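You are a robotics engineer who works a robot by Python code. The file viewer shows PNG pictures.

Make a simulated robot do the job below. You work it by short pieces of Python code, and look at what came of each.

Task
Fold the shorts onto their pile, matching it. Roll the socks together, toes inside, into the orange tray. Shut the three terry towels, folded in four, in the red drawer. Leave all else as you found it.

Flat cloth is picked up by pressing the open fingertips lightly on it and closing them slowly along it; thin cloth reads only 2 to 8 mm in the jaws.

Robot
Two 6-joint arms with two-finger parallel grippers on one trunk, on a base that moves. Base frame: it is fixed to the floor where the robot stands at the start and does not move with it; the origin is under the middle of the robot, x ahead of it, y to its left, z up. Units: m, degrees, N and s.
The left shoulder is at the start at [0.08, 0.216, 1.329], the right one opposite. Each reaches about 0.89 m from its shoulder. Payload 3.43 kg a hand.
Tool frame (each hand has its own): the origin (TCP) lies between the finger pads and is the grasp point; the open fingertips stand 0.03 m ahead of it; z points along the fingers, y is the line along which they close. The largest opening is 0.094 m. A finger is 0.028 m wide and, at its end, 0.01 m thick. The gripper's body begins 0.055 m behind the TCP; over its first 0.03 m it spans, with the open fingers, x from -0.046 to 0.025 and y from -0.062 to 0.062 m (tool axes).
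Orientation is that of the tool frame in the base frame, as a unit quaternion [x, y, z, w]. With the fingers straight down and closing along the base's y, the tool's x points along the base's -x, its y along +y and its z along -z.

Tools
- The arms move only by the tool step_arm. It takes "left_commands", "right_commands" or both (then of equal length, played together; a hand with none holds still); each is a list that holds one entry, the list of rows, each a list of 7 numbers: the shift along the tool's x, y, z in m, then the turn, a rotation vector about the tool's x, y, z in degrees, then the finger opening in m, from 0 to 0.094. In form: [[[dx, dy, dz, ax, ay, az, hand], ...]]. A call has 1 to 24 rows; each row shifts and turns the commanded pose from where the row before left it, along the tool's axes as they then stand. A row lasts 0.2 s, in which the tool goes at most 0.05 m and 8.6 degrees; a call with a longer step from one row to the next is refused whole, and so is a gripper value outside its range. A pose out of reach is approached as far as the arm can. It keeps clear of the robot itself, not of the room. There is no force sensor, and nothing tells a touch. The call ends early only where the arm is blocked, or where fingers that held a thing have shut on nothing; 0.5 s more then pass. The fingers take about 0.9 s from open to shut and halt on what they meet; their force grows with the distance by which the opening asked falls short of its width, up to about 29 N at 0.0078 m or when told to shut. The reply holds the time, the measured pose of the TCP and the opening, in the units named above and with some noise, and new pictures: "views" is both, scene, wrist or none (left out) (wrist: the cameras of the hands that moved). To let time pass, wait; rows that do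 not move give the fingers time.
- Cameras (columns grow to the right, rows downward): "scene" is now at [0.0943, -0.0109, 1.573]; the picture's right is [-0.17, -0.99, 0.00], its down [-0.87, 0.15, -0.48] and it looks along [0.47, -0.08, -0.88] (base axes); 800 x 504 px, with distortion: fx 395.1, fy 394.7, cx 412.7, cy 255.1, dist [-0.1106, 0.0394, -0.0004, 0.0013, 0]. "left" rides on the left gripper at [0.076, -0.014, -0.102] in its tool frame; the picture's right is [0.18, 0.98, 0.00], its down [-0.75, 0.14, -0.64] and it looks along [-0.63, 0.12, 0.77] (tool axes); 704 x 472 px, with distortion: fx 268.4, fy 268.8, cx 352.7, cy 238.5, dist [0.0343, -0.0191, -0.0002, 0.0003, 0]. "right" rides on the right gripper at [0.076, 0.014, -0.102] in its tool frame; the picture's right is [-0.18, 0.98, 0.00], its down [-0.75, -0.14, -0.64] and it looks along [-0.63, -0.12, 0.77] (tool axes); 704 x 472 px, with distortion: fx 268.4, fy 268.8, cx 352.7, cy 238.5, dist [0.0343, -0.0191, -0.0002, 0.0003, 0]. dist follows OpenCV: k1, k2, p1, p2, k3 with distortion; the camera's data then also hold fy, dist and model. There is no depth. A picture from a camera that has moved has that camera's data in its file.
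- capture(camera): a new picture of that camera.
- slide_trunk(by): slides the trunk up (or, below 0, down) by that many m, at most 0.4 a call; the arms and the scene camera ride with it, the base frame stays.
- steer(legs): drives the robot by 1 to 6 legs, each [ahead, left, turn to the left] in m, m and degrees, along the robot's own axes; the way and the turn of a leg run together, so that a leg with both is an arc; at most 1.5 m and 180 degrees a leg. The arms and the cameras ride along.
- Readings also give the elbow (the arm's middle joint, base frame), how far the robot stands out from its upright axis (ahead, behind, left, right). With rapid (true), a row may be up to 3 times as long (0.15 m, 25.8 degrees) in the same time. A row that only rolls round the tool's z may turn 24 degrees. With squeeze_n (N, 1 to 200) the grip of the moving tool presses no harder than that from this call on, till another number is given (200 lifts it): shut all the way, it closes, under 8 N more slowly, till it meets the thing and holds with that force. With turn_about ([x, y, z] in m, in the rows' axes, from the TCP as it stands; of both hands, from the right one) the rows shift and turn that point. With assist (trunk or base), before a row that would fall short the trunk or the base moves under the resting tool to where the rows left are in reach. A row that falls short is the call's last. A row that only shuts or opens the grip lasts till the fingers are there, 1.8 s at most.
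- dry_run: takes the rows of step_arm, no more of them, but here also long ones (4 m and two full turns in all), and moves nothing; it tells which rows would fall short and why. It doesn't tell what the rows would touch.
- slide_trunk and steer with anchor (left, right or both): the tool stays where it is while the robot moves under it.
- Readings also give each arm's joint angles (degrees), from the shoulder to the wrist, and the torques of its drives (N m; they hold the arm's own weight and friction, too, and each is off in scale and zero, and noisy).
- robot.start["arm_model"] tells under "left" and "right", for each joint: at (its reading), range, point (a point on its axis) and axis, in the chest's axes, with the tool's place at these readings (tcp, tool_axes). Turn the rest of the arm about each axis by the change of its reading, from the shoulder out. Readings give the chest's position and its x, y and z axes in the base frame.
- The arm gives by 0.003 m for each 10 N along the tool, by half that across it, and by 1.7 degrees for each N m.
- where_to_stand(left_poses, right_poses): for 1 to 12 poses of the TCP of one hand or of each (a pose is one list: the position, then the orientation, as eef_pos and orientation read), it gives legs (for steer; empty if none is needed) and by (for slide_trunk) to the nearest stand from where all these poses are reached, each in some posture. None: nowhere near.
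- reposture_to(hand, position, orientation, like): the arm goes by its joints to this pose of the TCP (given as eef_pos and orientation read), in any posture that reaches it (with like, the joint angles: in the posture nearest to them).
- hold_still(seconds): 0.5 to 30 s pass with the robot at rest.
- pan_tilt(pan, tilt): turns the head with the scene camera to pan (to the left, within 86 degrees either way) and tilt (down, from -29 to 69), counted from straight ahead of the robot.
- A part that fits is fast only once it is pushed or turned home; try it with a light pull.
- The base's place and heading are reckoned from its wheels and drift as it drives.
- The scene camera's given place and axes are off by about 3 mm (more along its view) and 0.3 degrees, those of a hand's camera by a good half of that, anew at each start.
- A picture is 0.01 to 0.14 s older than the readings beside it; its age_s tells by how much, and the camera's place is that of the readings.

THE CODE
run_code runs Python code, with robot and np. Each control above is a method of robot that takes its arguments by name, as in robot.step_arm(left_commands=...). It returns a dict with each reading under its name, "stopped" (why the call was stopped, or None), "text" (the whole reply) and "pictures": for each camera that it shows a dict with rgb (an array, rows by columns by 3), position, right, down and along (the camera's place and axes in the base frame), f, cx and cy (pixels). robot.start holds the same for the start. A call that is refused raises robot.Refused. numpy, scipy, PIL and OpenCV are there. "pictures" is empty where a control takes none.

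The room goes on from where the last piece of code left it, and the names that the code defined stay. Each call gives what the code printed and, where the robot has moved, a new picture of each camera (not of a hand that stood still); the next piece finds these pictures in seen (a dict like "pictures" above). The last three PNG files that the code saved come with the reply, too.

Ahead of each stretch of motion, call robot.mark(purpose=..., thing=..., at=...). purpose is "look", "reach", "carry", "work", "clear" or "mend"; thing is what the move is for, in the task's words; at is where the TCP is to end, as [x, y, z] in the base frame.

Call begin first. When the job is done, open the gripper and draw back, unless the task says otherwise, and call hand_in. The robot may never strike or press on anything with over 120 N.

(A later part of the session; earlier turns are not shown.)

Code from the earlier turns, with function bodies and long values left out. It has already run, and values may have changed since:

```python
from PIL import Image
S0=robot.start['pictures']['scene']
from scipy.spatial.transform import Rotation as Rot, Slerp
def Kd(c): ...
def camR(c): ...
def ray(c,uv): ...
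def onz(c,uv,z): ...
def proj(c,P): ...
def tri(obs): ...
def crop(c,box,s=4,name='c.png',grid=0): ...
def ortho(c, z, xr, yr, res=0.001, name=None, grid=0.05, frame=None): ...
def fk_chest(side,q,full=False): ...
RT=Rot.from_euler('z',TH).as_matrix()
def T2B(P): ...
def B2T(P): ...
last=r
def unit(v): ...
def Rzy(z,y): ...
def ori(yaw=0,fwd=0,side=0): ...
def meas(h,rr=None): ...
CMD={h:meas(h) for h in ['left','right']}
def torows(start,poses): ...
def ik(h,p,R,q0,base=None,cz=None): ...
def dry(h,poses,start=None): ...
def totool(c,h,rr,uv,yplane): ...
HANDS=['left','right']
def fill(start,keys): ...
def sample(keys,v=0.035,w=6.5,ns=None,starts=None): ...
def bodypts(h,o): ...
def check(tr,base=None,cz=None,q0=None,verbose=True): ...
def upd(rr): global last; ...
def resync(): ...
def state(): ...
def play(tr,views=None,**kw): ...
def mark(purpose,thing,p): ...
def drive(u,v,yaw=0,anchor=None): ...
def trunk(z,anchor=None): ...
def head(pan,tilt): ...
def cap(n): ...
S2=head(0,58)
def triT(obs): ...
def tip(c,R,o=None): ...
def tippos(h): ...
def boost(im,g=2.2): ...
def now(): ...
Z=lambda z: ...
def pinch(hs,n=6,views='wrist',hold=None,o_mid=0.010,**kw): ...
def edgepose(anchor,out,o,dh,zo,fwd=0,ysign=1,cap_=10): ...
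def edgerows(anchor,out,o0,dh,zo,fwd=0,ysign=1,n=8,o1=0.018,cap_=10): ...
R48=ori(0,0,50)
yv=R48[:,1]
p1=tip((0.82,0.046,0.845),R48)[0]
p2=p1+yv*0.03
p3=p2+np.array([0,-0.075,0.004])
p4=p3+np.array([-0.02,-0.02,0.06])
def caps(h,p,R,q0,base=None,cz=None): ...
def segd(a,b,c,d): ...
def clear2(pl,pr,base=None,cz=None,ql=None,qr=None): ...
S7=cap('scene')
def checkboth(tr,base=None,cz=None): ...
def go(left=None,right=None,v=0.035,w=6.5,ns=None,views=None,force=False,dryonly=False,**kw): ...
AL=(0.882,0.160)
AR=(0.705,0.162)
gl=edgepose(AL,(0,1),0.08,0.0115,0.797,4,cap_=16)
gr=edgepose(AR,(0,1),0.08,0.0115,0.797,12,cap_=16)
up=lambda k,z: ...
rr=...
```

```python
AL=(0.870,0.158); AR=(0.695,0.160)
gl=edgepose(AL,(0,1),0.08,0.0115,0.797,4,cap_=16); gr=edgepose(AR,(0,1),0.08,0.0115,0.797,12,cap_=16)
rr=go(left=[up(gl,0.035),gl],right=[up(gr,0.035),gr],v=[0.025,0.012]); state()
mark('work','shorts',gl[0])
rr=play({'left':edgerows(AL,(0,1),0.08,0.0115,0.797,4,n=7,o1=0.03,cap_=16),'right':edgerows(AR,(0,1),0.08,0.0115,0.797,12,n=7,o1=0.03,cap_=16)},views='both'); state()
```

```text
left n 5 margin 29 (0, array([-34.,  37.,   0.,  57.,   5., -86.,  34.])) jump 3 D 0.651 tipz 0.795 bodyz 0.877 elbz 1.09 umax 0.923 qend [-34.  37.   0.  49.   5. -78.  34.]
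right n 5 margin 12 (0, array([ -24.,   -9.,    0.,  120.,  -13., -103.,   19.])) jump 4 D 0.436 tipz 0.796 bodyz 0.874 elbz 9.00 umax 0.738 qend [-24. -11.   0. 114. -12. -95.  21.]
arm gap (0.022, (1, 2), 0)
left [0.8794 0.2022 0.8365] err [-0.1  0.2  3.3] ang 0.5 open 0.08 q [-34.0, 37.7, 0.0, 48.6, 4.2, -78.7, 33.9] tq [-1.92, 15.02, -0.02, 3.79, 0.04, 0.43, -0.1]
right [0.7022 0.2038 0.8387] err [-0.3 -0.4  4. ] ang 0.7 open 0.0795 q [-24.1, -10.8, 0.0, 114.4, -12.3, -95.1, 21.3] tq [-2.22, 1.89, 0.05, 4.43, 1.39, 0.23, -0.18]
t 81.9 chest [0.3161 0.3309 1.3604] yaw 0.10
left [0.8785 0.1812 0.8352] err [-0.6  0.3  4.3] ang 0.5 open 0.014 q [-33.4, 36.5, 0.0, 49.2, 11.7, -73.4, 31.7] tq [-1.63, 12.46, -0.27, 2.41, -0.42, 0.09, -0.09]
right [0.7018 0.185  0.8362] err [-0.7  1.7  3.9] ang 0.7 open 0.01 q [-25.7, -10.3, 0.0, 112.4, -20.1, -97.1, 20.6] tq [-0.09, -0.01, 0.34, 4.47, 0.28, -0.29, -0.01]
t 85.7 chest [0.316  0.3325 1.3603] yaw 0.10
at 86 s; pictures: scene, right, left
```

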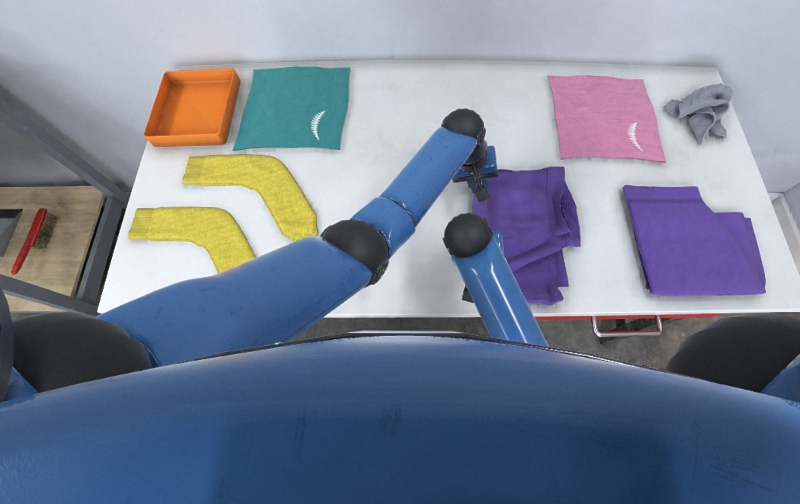

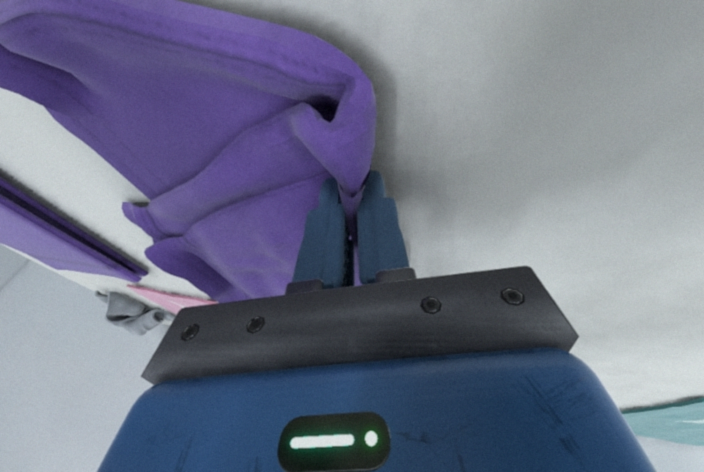

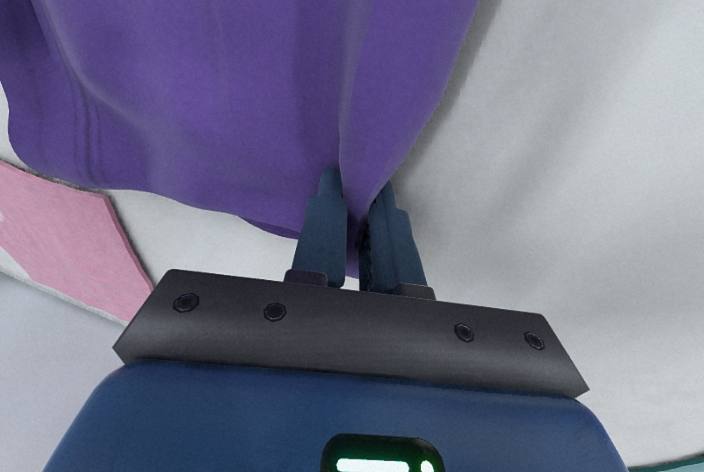

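```python
mark('carry','shorts',CMD['left'][0]+Z(0.23))
kl=[(CMD['left'][0]+np.array([0,-0.005,0.085]),None,0.0)]; kr=[(CMD['right'][0]+np.array([0,-0.005,0.085]),ori(0,16,-16),0.0)]
rr=go(left=kl,right=kr,v=0.02)
trunk(1.50); state()
```

```text
left n 5 margin 27 (4, array([-34.,  37.,   0.,  64.,  11., -88.,  35.])) jump 4 D 0.646 tipz 0.815 bodyz 0.882 elbz 1.09 umax 0.921 qend [-34.  37.   0.  64.  11. -88.  35.]
right n 5 margin 7 (4, array([ -25.,   -9.,    0.,  126.,  -22., -108.,   19.])) jump 3 D 0.430 tipz 0.815 bodyz 0.879 elbz 9.00 umax 0.737 qend [ -25.   -9.    0.  126.  -22. -108.   19.]
arm gap (0.025, (1, 2), 1)
left [0.8791 0.1765 1.054 ] err [0. 0. 0.] ang 0.0 open 0.0103 q [-33.9, 36.1, 0.0, 64.5, 10.8, -88.5, 35.6] tq [-1.21, 18.56, -0.16, 6.07, -0.1, 0.27, -0.03]
right [0.7021 0.1781 1.0553] err [0. 0. 0.] ang 0.0 open 0.009 q [-25.6, -9.5, 0.0, 126.1, -22.3, -107.9, 19.2] tq [-0.61, 4.4, -0.19, 8.28, -0.25, 0.12, -0.07]
t 90.0 chest [0.3186 0.3311 1.4996] yaw 0.10
at 90 s; pictures: scene, right, left
```

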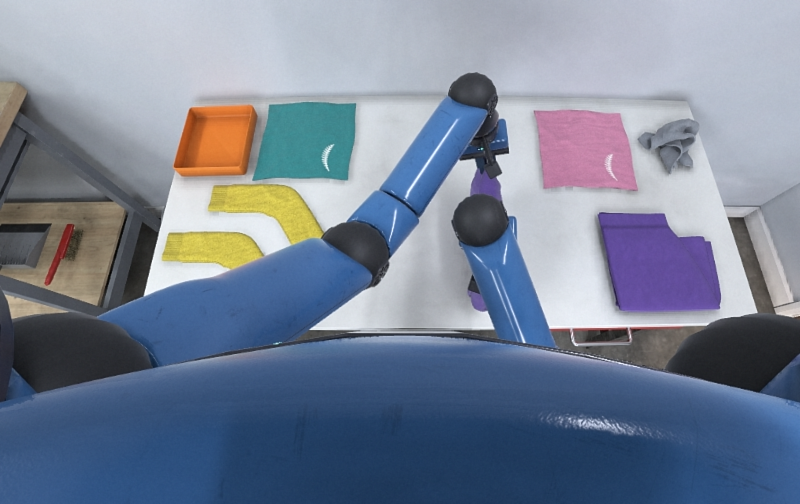

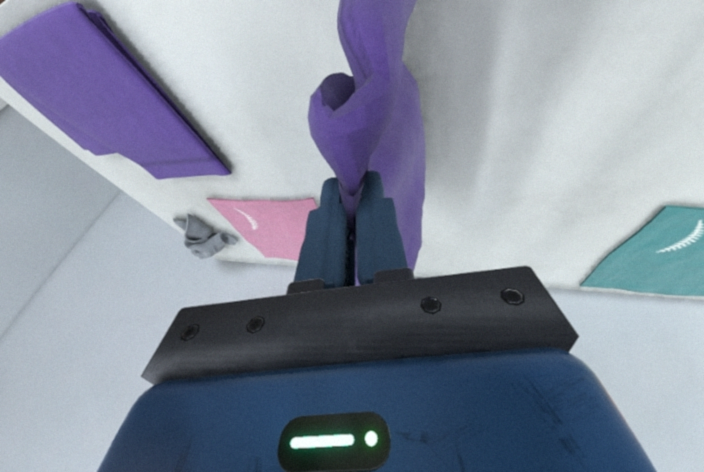

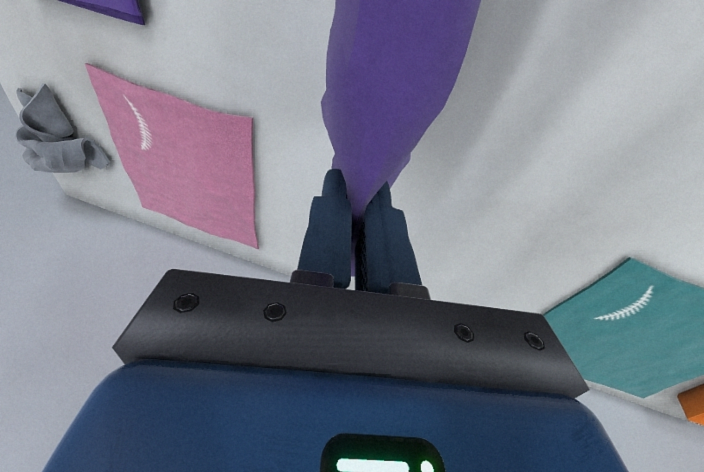

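```python
P0={h:CMD[h] for h in HANDS}; C0=(P0['left'][0]+P0['right'][0])/2
def pair(C,yaw,roll=0):
    """rigid move of both hands; roll about the pair's line (u at the start), negative tips the fingers toward the packet's side"""
    M=Rot.from_euler('z',yaw,degrees=True).as_matrix()@Rot.from_euler('x',roll,degrees=True).as_matrix()
    return {h:(np.array(C)+M@(P0[h][0]-C0),M@P0[h][1],0.0) for h in HANDS}
ks=[pair((0.80,0.195,1.10),12,-8),pair((0.825,0.24,1.125),40,-16),pair((0.85,0.29,1.13),68,-20),pair((0.87,0.32,1.13),90,-20)]
mark('carry','shorts',(0.83,-0.2,1.13))
rr=go(left=[k['left'] for k in ks],right=[k['right'] for k in ks],v=0.03,w=5.5)
drive(0.28,-0.275,0); state()
S8=cap('scene')
ortho(S8,0.815,(0.5,1.3),(-0.65,0.1),0.0007,'a.png',frame=T2B);
```

```text
left n 18 margin 23 (2, array([-29.,  30.,   0.,  82.,  15., -92.,  46.])) jump 7 D 0.596 tipz 1.042 bodyz 1.105 elbz 1.15 umax 0.942 qend [-23.  10.   0. 114. -17. -92. 109.]
right n 18 margin 3 (1, array([ -28.,   -7.,    0.,  130.,  -28., -112.,    7.])) jump 6 D 0.416 tipz 1.041 bodyz 1.099 elbz 9.00 umax 0.896 qend [-10.   6.   0. 118.   9. -86. -78.]
arm gap (0.037, (1, 2), 0)
left [ 0.8219 -0.2274  1.1291] err [0. 0. 0.] ang 0.0 open 0.0097 q [-23.2, 9.9, 0.0, 114.1, -16.8, -91.6, 109.1] tq [-0.91, 11.03, -0.4, 5.99, -0.62, 0.79, -0.02]
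right [ 0.8168 -0.4037  1.132 ] err [0. 0. 0.] ang 0.0 open 0.0085 q [-10.2, 6.0, 0.0, 118.2, 9.1, -85.8, -78.2] tq [-0.98, 10.3, -0.08, 8.84, 0.45, 0.98, -0.14]
t 99.9 chest [ 0.2688 -0.2923  1.4995] yaw -1.40
at 101 s; pictures: scene, right, left, a.png
```

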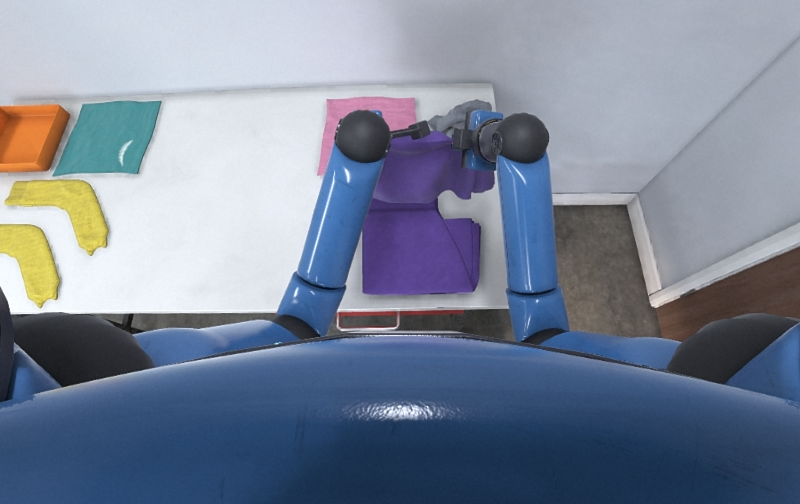

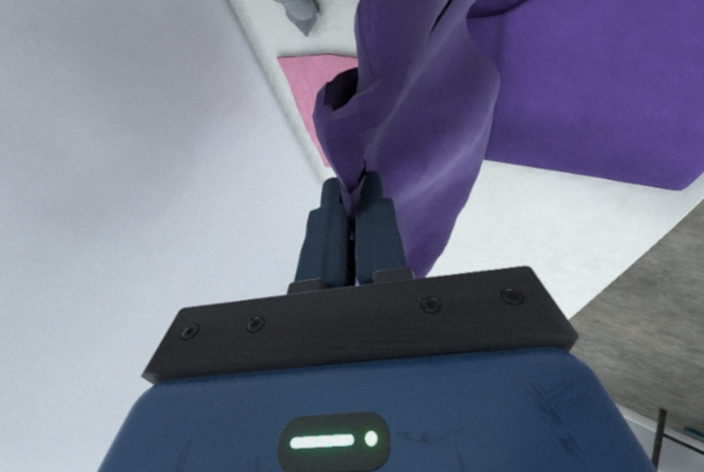

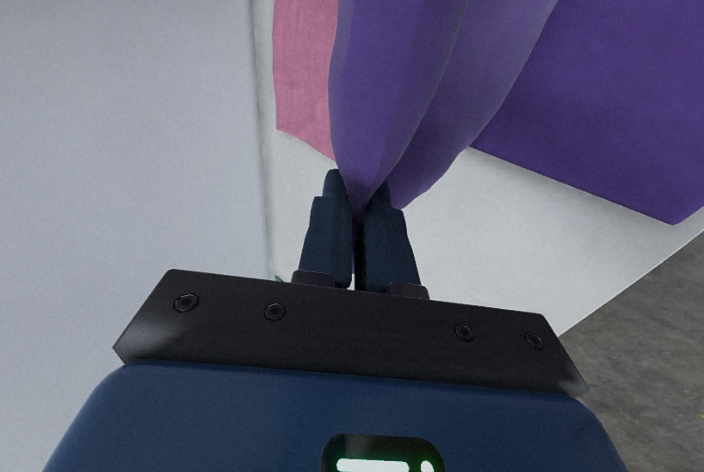

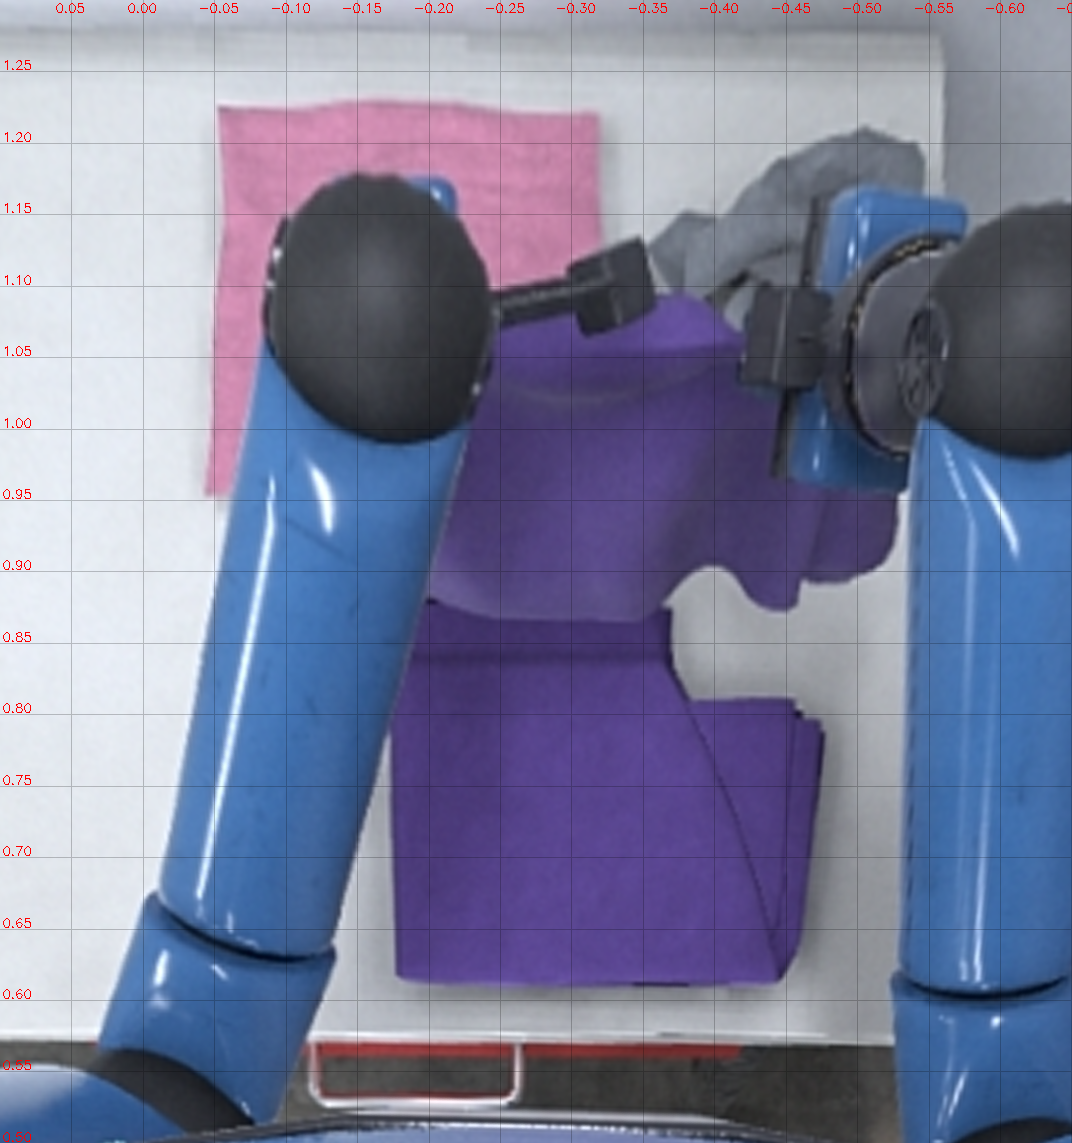

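```python
def pairtip(u,z,roll,v=-0.2985):
    k=pair((0,0,0),90,roll); zz=(k['left'][1][:,2]+k['right'][1][:,2])/2
    d=np.array([u,v,z])-0.03*np.array([zz[0],0,zz[2]])
    return pair(d,90,roll)
ks=[pairtip(0.90,1.095,-20),pairtip(0.925,1.055,-20),pairtip(0.875,1.005,-22),pairtip(0.80,0.94,-25),pairtip(0.73,0.878,-28),pairtip(0.69,0.848,-29)]
mark('carry','shorts',ks[-1]['left'][0])
rr=go(left=[k['left'] for k in ks],right=[k['right'] for k in ks],v=0.02,views='both'); state()
S8=rr['pictures']['scene']
Image.fromarray(boost(ortho(S8,0.83,(0.54,1.0),(-0.6,-0.05),0.0005,None,frame=T2B),1.6)).save('a.png')
```

```text
left n 22 margin 17 (21, array([-39., -16.,   0.,  90., -43., -47., 155.])) jump 5 D 0.536 tipz 0.840 bodyz 0.863 elbz 1.17 umax 0.935 qend [-39. -16.   0.  90. -43. -47. 155.]
right n 22 margin 30 (0, array([-11.,   9.,   0., 114.,   9., -85., -78.])) jump 5 D 0.530 tipz 0.838 bodyz 0.857 elbz 9.00 umax 0.933 qend [-22. -20.   0.  91.   1. -23. -72.]
arm gap (0.042, (5, 4), 0)
left [ 0.6704 -0.2083  0.8683] err [ 0.2  1.7 -0.3] ang 0.6 open 0.0095 q [-38.5, -16.5, 0.0, 89.8, -42.6, -47.3, 153.7] tq [-1.01, 2.66, -0.05, 5.88, -0.7, 0.18, -0.02]
right [ 0.668  -0.3858  0.8693] err [-0.1  1.2  0.4] ang 0.2 open 0.0085 q [-21.7, -20.5, 0.0, 91.3, 1.2, -23.4, -72.8] tq [0.02, 0.3, -0.43, 8.02, 0.31, 0.78, -0.15]
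t 106.4 chest [ 0.2689 -0.2897  1.4995] yaw -1.40
at 107 s; pictures: scene, right, left, a.png
```

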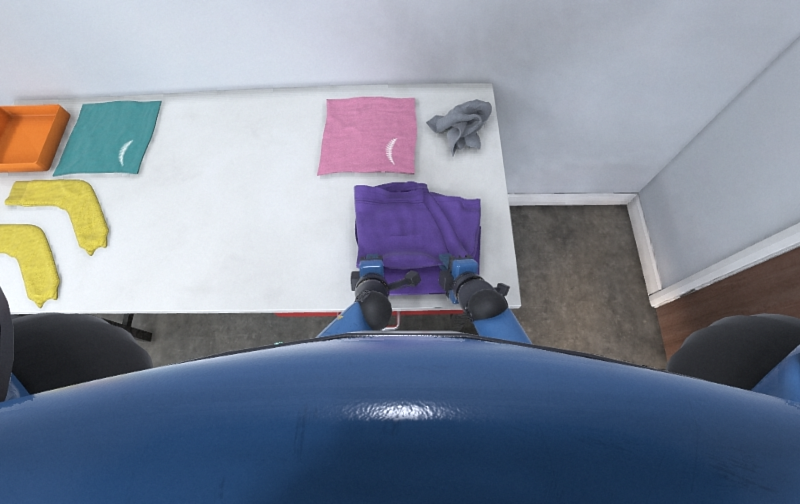

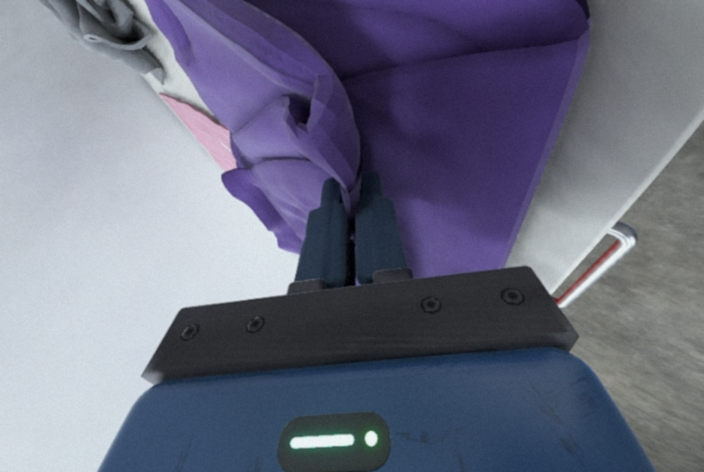

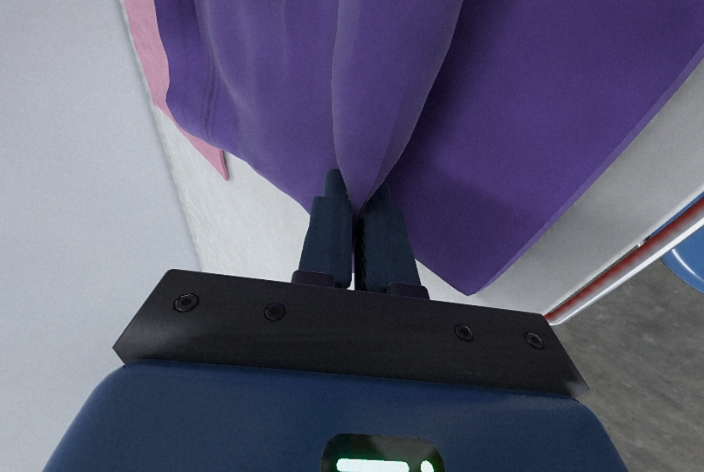

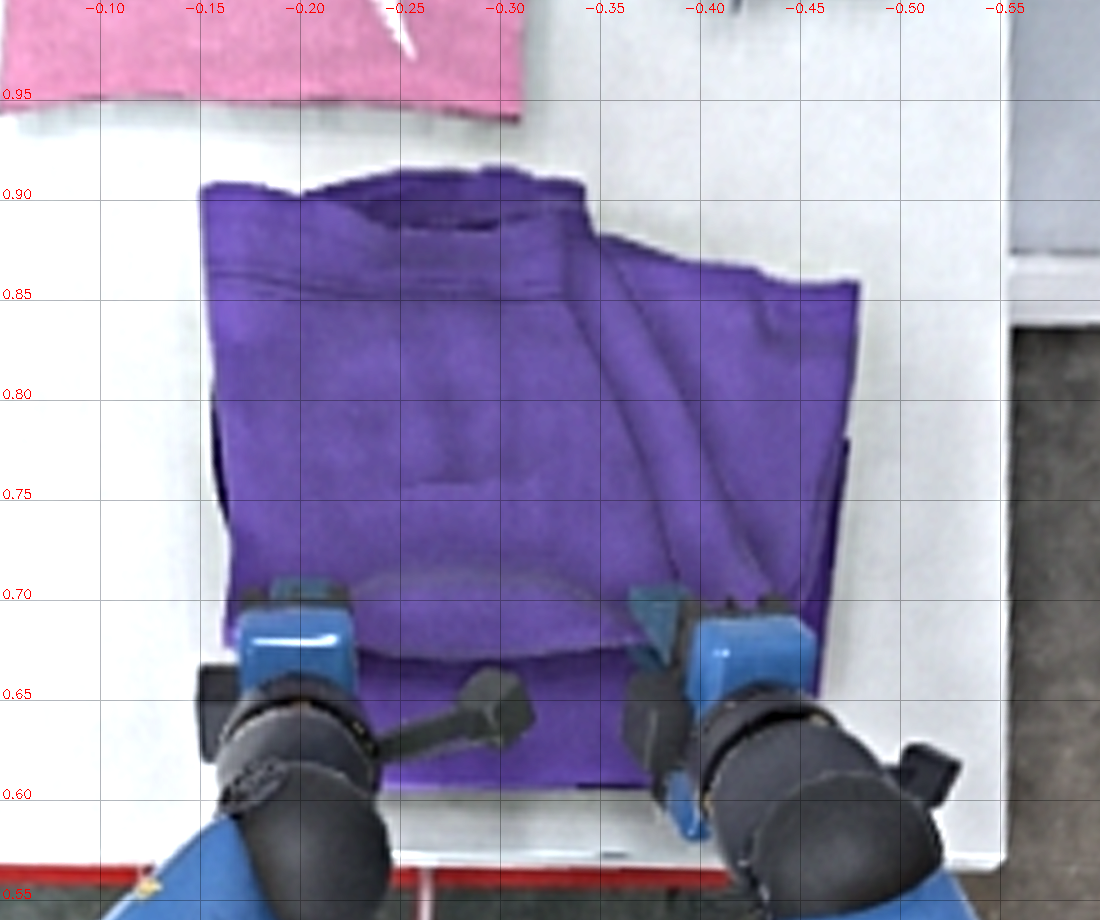

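```python
k1=pairtip(0.656,0.841,-30,v=-0.305)
rr=go(left=[k1['left']],right=[k1['right']],v=0.012)
def release_keys(k,o=0.06,slide=0.07,rise=0.07,tiltback=None):
    p,R,_=k; y=R[:,1]*(1 if R[2,1]>0 else -1); hz=unit([R[0,2],R[1,2],0])
    p2=p+y*(o-0.012)/2; p3=p2-hz*slide+Z(0.003)
    return [(p+y*0.002,R,0.016),(p2,R,o),(p3,R,o),(p3+Z(rise),R if tiltback is None else tiltback,o)]
kl=release_keys(CMD['left']); kr=release_keys(CMD['right'])
mark('clear','shorts',kl[-1][0])
rr=go(left=kl,right=kr,ns=[1,3,5,3],views='both'); state()
S8=rr['pictures']['scene']
Image.fromarray(boost(ortho(S8,0.83,(0.54,1.0),(-0.6,-0.05),0.0005,None,frame=T2B),1.6)).save('a.png')
```

```text
left n 3 margin 7 (2, array([-47., -19.,   0.,  89., -48., -51., 165.])) jump 5 D 0.536 tipz 0.833 bodyz 0.854 elbz 9.00 umax 0.688 qend [-47. -19.   0.  89. -48. -51. 165.]
right n 3 margin 41 (2, array([-24., -25.,   0.,  92.,  -4., -19., -67.])) jump 3 D 0.528 tipz 0.831 bodyz 0.848 elbz 9.00 umax 0.686 qend [-24. -25.   0.  92.  -4. -19. -67.]
arm gap (0.043, (5, 4), 0)
left n 12 margin -2 (8, array([-61., -24.,   0.,  97., -49., -63., 174.])) jump 7 D 0.535 tipz 0.828 bodyz 0.855 elbz 9.00 umax 0.703 qend [-61. -27.   0. 112. -45. -71. 165.]
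right n 12 margin 27 (11, array([-20., -39.,   0., 116.,   3., -29., -75.])) jump 7 D 0.526 tipz 0.826 bodyz 0.849 elbz 9.00 umax 0.701 qend [-20. -39.   0. 116.   3. -29. -75.]
arm gap (0.043, (5, 4), 0)
Traceback (most recent call last):
  File "code39", line 10, in <module>
    rr=go(left=kl,right=kr,ns=[1,3,5,3],views='both'); state()
  File "code34", line 17, in go
    if (not ok or c[0]=='unreach' or c[0]<0.008) and not force: raise RuntimeError('plan not ok')
                                                                ^^^^^^^^^^^^^^^^^^^^^^^^^^^^^^^^^
RuntimeError: plan not ok
at 109 s; pictures: scene, right, left
```

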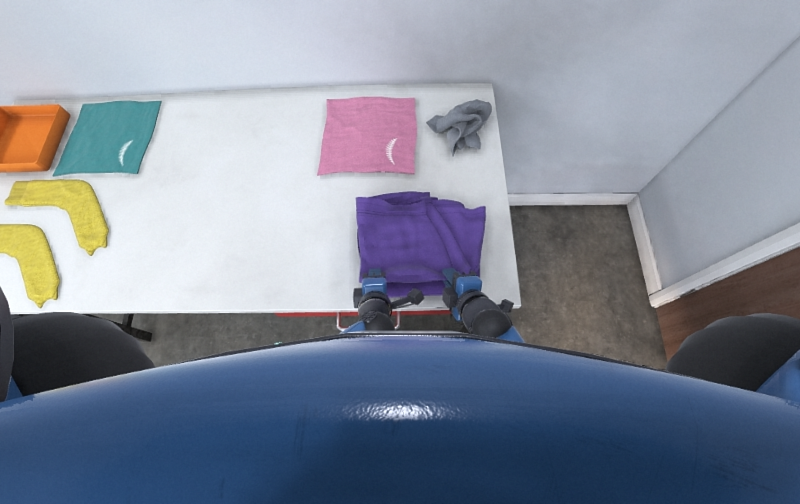

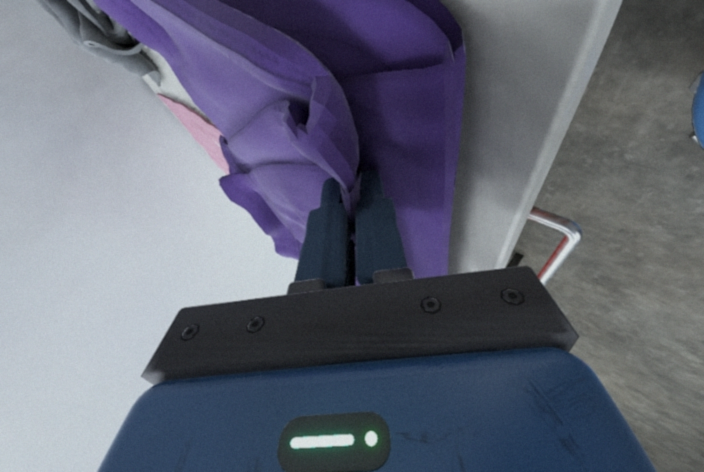

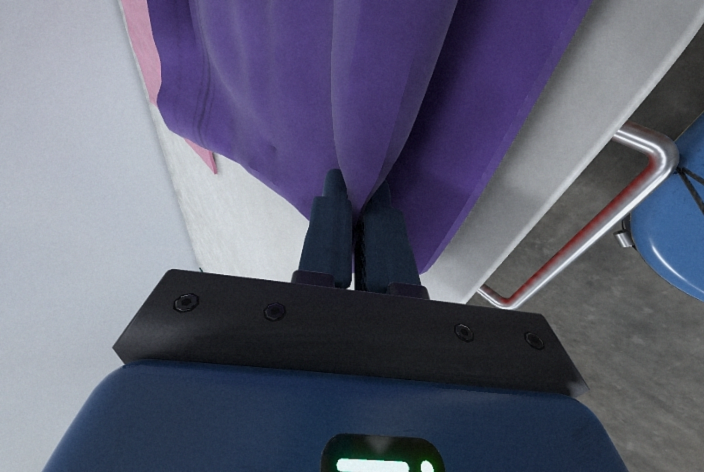

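```python
def rot(R,axis,deg): return Rot.from_euler(axis,deg,degrees=True).as_matrix()@R
def tipc(k): return k[0]+0.03*k[1][:,2]
def attip(c,R,o): return (np.array(c,float)-0.03*R[:,2],R,o)
out={}
for h in HANDS:
    ks=release_keys(CMD[h],o=0.06,slide=0.06)
    R2_=rot(rot(CMD[h][1],'y',8),'z',-6); R3_=rot(rot(CMD[h][1],'y',28),'z',-22)
    c=tipc(ks[2])
    side=0.03 if h=='left' else -0.03
    out[h]=[ks[0],ks[1],attip(c,R2_,0.06),attip(c+np.array([-0.005,side,0.08]),R3_,0.06)]
mark('clear','shorts',out['left'][-1][0])
rr=go(left=out['left'],right=out['right'],ns=[1,3,5,4],views='both'); state()
S8=rr['pictures']['scene']
Image.fromarray(boost(ortho(S8,0.83,(0.54,1.0),(-0.6,-0.05),0.0005,None,frame=T2B),1.6)).save('a.png')
```

```text
left n 13 margin 7 (0, array([-47., -19.,   0.,  90., -48., -51., 165.])) jump 14 D 0.535 tipz 0.828 bodyz 0.855 elbz 9.00 umax 0.703 qend [-28. -23.   0. 122.  -6. -82.  98.]
right n 13 margin 23 (12, array([-14., -28.,   0., 124.,   3., -72., -54.])) jump 12 D 0.526 tipz 0.826 bodyz 0.849 elbz 9.00 umax 0.701 qend [-14. -28.   0. 124.   3. -72. -54.]
arm gap (0.043, (5, 4), 0)
left [ 0.6009 -0.1875  0.9683] err [ 0.8  1.  -0.7] ang 0.4 open 0.0605 q [-27.2, -23.5, 0.0, 122.1, -5.9, -81.1, 97.2] tq [-1.21, 0.65, -0.22, 5.83, -0.45, 0.37, -0.08]
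right [ 0.5994 -0.4416  0.9696] err [0.5 0.7 0.5] ang 0.1 open 0.06 q [-14.0, -28.1, 0.0, 123.8, 2.4, -71.8, -53.8] tq [0.06, -1.3, -0.2, 8.28, 0.33, 0.46, -0.14]
t 113.3 chest [ 0.2689 -0.2897  1.4995] yaw -1.40
at 113 s; pictures: scene, right, left, a.png
```

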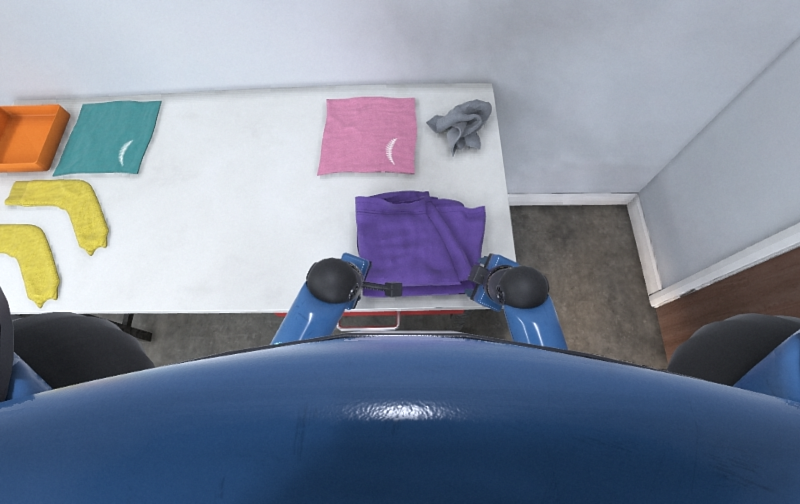

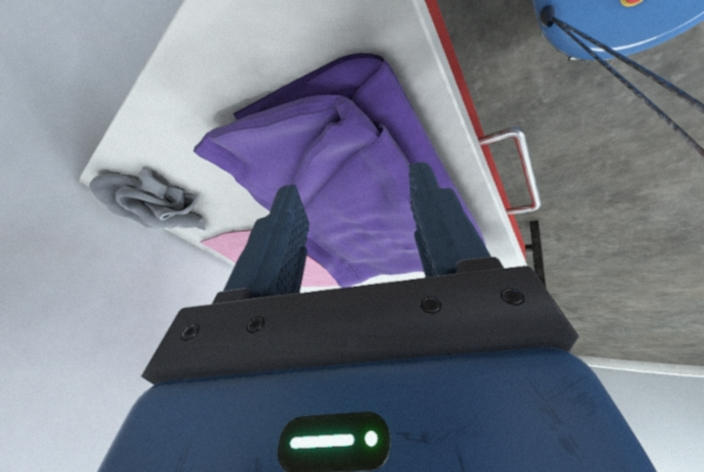

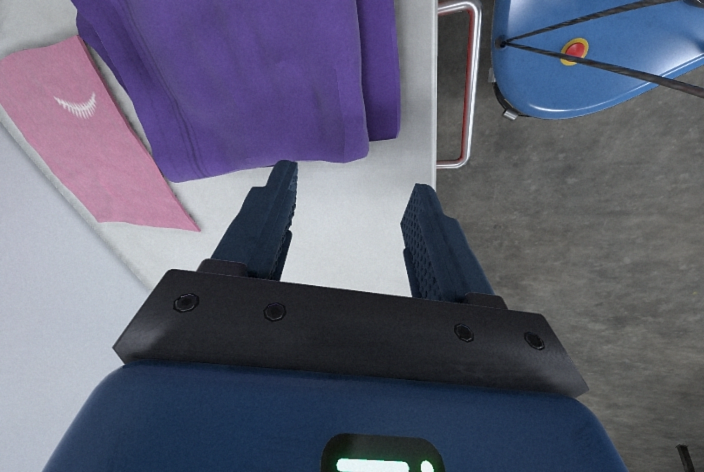

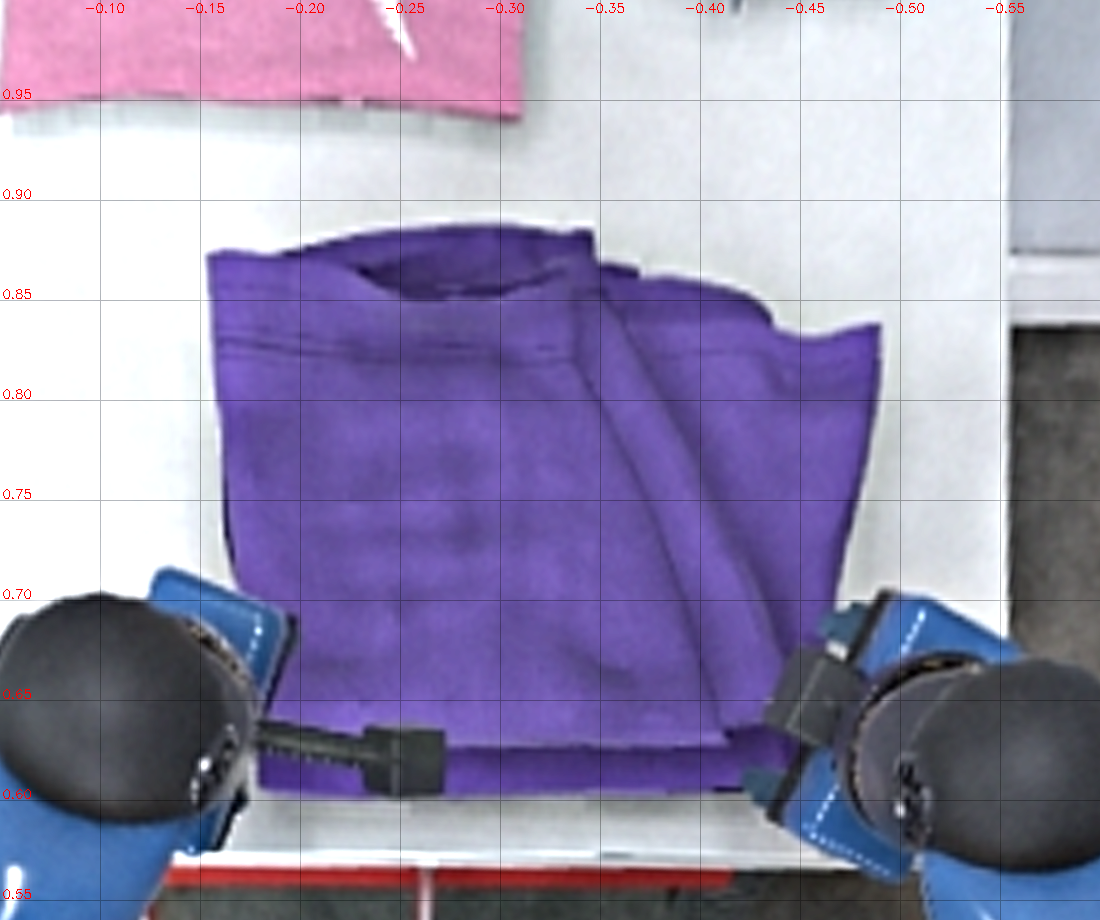

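```python
now()
Lb=seen['left']; cb=B2T(last['chest position'])
for z in [0.05,0.2,0.3]: print(z,(B2T(onz(Lb,[(492,40),(510,118),(550,118),(704,62)],z))-cb)[:,:2].round(3).tolist())
mark('reach','socks',(0.935,0.86,0.83))
drive(0.30,0.60,0); state()
S9=cap('scene')
ortho(S9,0.807,(0.52,1.32),(0.3,1.15),0.0006,'a.png',frame=T2B);
```

```text
05 07:57
0.05 [[0.226, 0.115], [0.151, 0.329], [0.043, 0.341], [-0.266, 0.23]]
0.2 [[0.235, 0.103], [0.171, 0.285], [0.079, 0.295], [-0.185, 0.201]]
0.3 [[0.241, 0.095], [0.184, 0.256], [0.103, 0.265], [-0.131, 0.181]]
left [0.6294 0.7172 0.9685] err [0. 0. 0.] ang 0.0 open 0.0605 q [-27.2, -23.6, 0.0, 122.1, -5.9, -81.1, 97.2] tq [-1.24, 1.16, -0.34, 5.66, -0.5, 0.29, -0.02]
right [0.6309 0.4631 0.9692] err [0. 0. 0.] ang 0.0 open 0.06 q [-14.1, -28.1, 0.0, 123.8, 2.4, -71.7, -53.8] tq [-0.02, -1.53, 0.09, 8.71, 0.4, 0.56, -0.17]
t 119.0 chest [0.2985 0.6104 1.4995] yaw -0.60
at 119 s; pictures: scene, right, left, a.png
```

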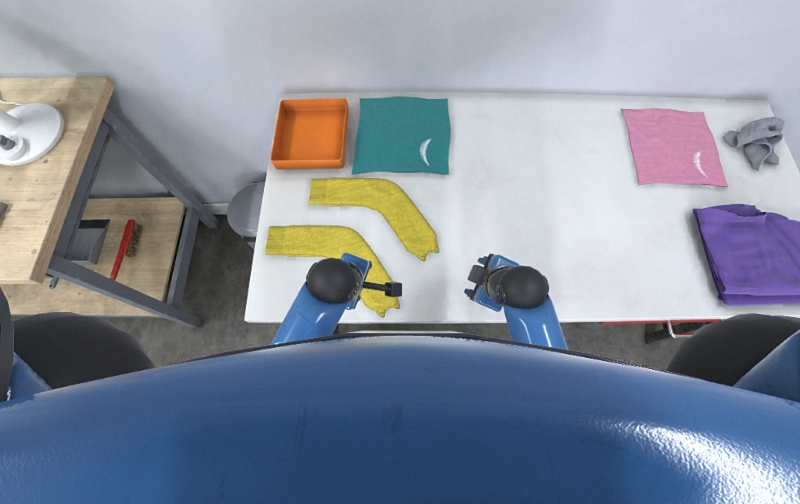

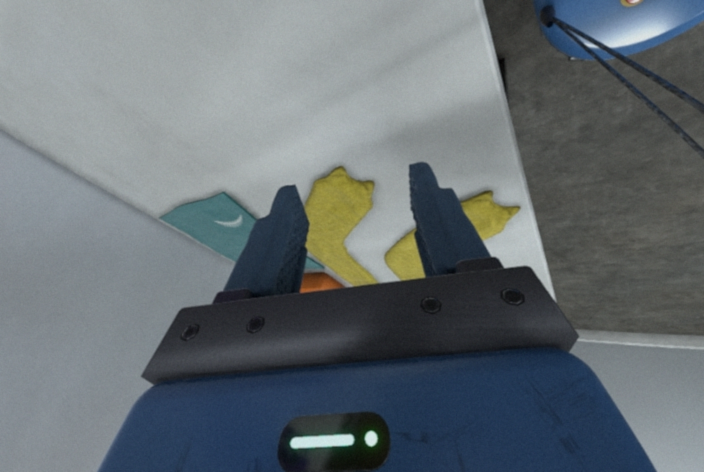

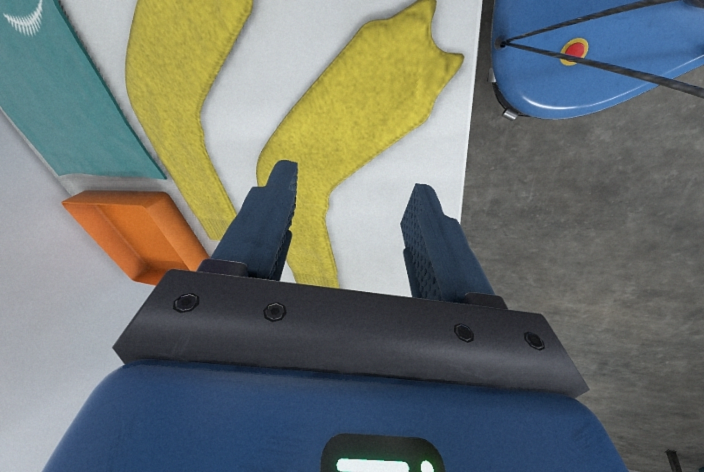

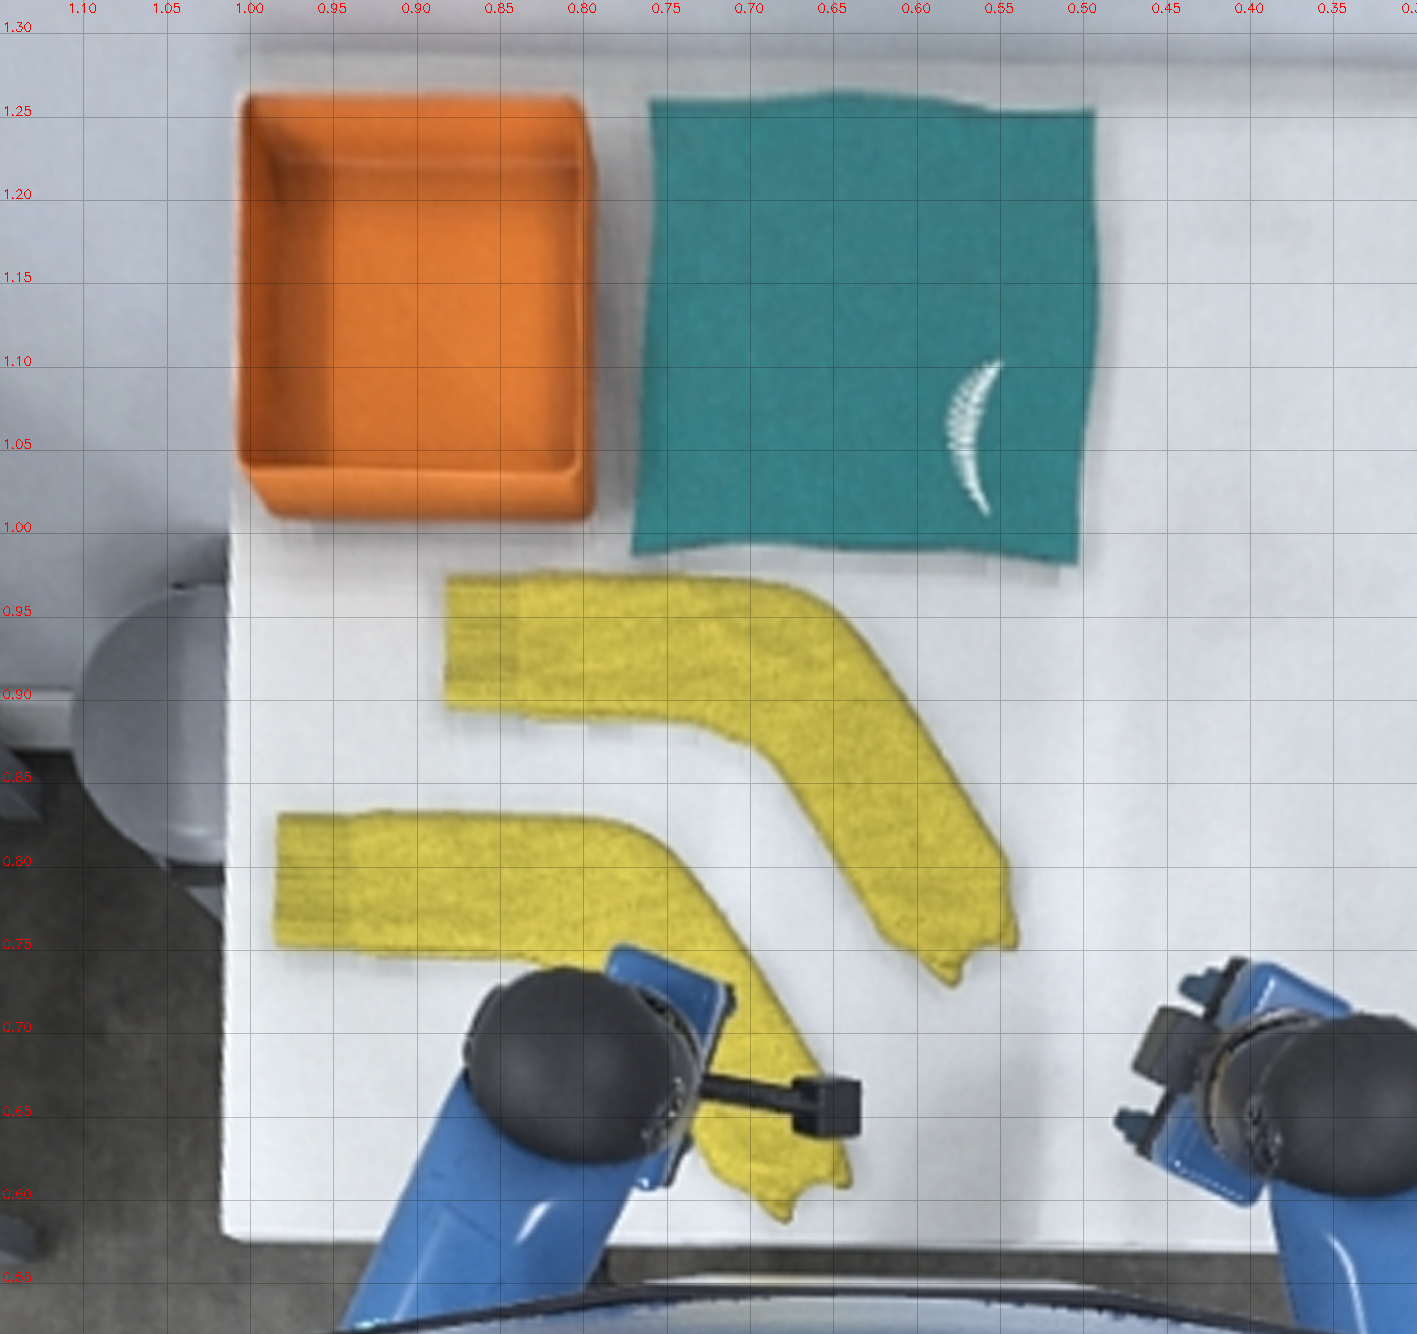

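```python
AC=(0.934,0.838)
gl=edgepose(AC,(0,1),0.055,0.004,0.797,0); RS=ori(33,0); gr=tip((0.782,0.590,0.800),RS,0.04)
mark('reach','socks',gl[0])
rr=go(left=[((0.76,0.80,1.0),ori(30,8),0.056),up(gl,0.16)],right=[((0.70,0.52,1.0),ori(-12,8),0.05),up(gr,0.16)],v=0.045,w=7.5,dryonly=True)
```

```text
left n 17 margin 13 (10, array([  -5.,    2.,    0.,  107.,   -4., -102.,   34.])) jump 14 D 0.635 tipz 0.933 bodyz 1.007 elbz 1.16 umax 0.984 qend [  7.  35.   0.  56.   4. -92.  -6.]
right n 17 margin 11 (13, array([ -25.,    5.,    0.,  103.,   -2., -104.,   13.])) jump 10 D 0.545 tipz 0.932 bodyz 1.002 elbz 1.16 umax 0.854 qend [ -27.   16.    0.   87.   -0. -103.   -7.]
arm gap (0.116, (5, 3), 4)
at 119 s; pictures: none, as the robot has not moved
```

```python
rr=play(rr)
trunk(1.39)
rr=go(left=[gl],right=[gr],v=0.015,views='wrist'); state()
```

```text
left n 4 margin 26 (0, array([  7.,  35.,   0.,  54.,   4., -89.,  -6.])) jump 4 D 0.660 tipz 0.796 bodyz 0.879 elbz 1.12 umax 0.984 qend [  7.  37.   0.  43.   4. -81.  -6.]
right n 4 margin 14 (0, array([ -26.,   15.,    0.,   85.,    0., -101.,   -8.])) jump 2 D 0.574 tipz 0.800 bodyz 0.885 elbz 1.05 umax 0.855 qend [-26.  15.   0.  79.  -0. -94.  -7.]
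arm gap (0.185, (1, 2), 0)
left [0.934  0.8679 0.8316] err [-0.   0.3  2.7] ang 0.5 open 0.054 q [6.5, 37.6, 0.0, 42.7, 3.8, -81.0, -6.3] tq [-1.19, 14.75, -0.02, 4.48, -0.42, 0.46, -0.1]
right [0.7814 0.5894 0.8322] err [-0.6 -0.6  2.2] ang 0.3 open 0.039 q [-26.4, 15.3, 0.0, 79.0, -0.2, -94.2, -7.2] tq [-0.35, 9.16, -0.02, 6.23, 0.22, 0.04, -0.09]
t 126.9 chest [0.2973 0.6117 1.3902] yaw -0.60
at 127 s; pictures: scene, right, left
```

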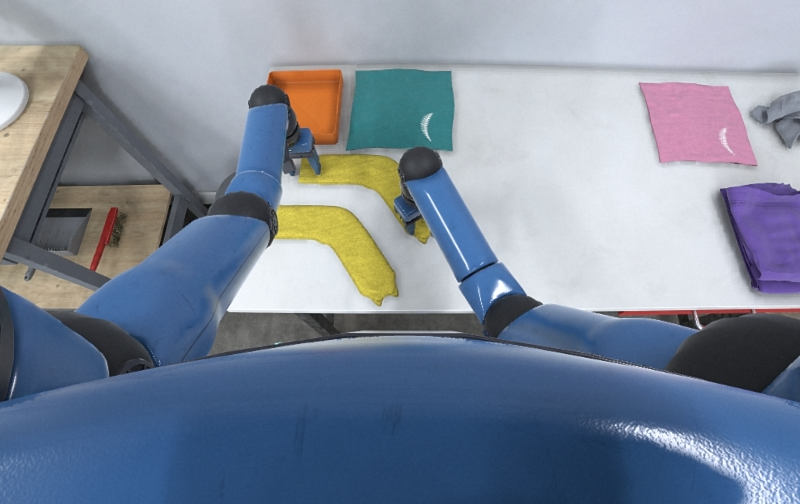

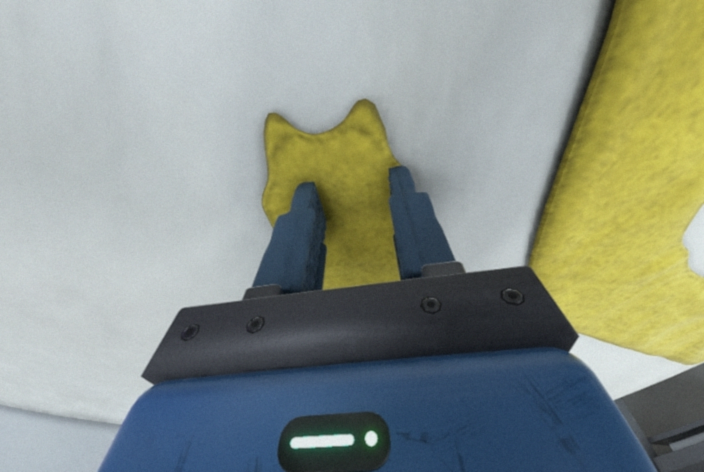

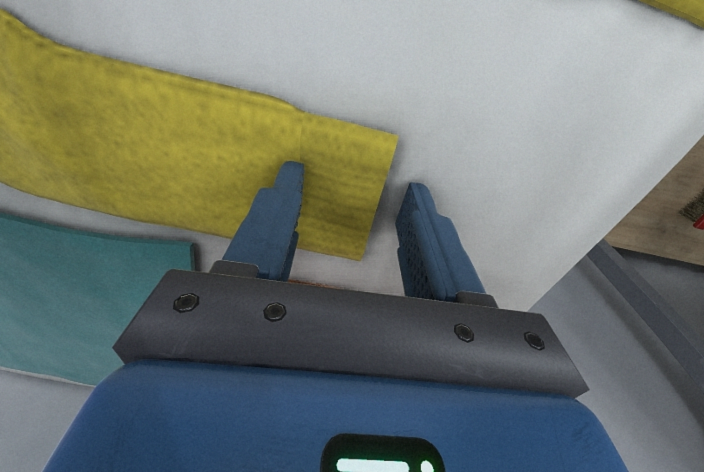

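```python
rl=edgerows(AC,(0,1),0.055,0.004,0.797,0,n=6,o1=0.012)
p,R,_=CMD['right']; rrw=[(p+Z(0.0002*(-1)**i),R,o) for i,o in enumerate(np.linspace(0.04,0.01,7)[1:])]+[(p,R,0.0),(p+Z(0.0002),R,0.0)]
mark('work','socks',CMD['left'][0])
play({'left':rl,'right':rrw}); state()
pl,Rl,_=CMD['left']; pr,Rr,_=CMD['right']; D=np.array([-0.143,0.101,0])
def mv(f,z,t,du=0): 
    return (pl+D*f+np.array([du,0,z]),rot(Rl,'y',-t),0.0),(pr+D*f+np.array([du,0,z]),rot(Rr,'y',-t),0.0)
ks=[mv(0.05,0.06,5),mv(0.35,0.115,14),mv(0.72,0.095,12),mv(0.96,0.035,4)]
mark('carry','socks',pl+D)
rr=go(left=[k[0] for k in ks],right=[k[1] for k in ks],v=0.025,views='both'); state()
ortho(rr['pictures']['scene'],0.807,(0.52,1.1),(0.4,1.1),0.0006,'a.png',frame=T2B);
```

```text
left [0.9342 0.8498 0.8309] err [0.2 0.7 3.1] ang 0.4 open 0.0035 q [6.8, 37.7, 0.0, 41.9, 9.9, -80.7, -7.4] tq [-2.0, 13.37, -0.21, 3.46, 0.1, 0.18, -0.07]
right [0.7815 0.5894 0.8323] err [-0.5 -0.6  2.1] ang 0.6 open 0.0035 q [-26.4, 15.2, 0.0, 79.1, -0.3, -94.0, -7.1] tq [-0.03, 9.3, 0.47, 5.72, 0.11, -0.09, -0.2]
t 129.4 chest [0.2969 0.6122 1.39  ] yaw -0.60
left n 12 margin 13 (9, array([  20.,   12.,    0.,   95.,   13., -102.,  -17.])) jump 10 D 0.644 tipz 0.821 bodyz 0.895 elbz 1.05 umax 0.979 qend [  22.   12.    0.   88.   11. -100.  -19.]
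right n 12 margin 9 (6, array([ -41.,    7.,    0.,  109.,   -9., -106.,    4.])) jump 6 D 0.555 tipz 0.824 bodyz 0.908 elbz 9.00 umax 0.851 qend [ -49.    5.    0.   98.   -3. -101.   15.]
arm gap (0.126, (0, 3), 10)
left [0.7959 0.946  0.8626] err [-0.8 -0.1 -0.2] ang 0.3 open 0.0035 q [21.9, 11.8, 0.0, 88.7, 10.8, -100.2, -19.6] tq [-1.55, 11.01, -0.3, 5.61, -0.09, -0.12, -0.03]
right [0.6444 0.6865 0.8642] err [-0.3 -0.4 -1. ] ang 0.6 open 0.0035 q [-49.7, 5.1, 0.0, 98.1, -3.2, -100.5, 15.7] tq [-0.81, 9.03, 0.09, 7.61, 0.1, 0.02, -0.07]
t 132.4 chest [0.2987 0.6119 1.39  ] yaw -0.60
at 133 s; pictures: scene, right, left, a.png
```

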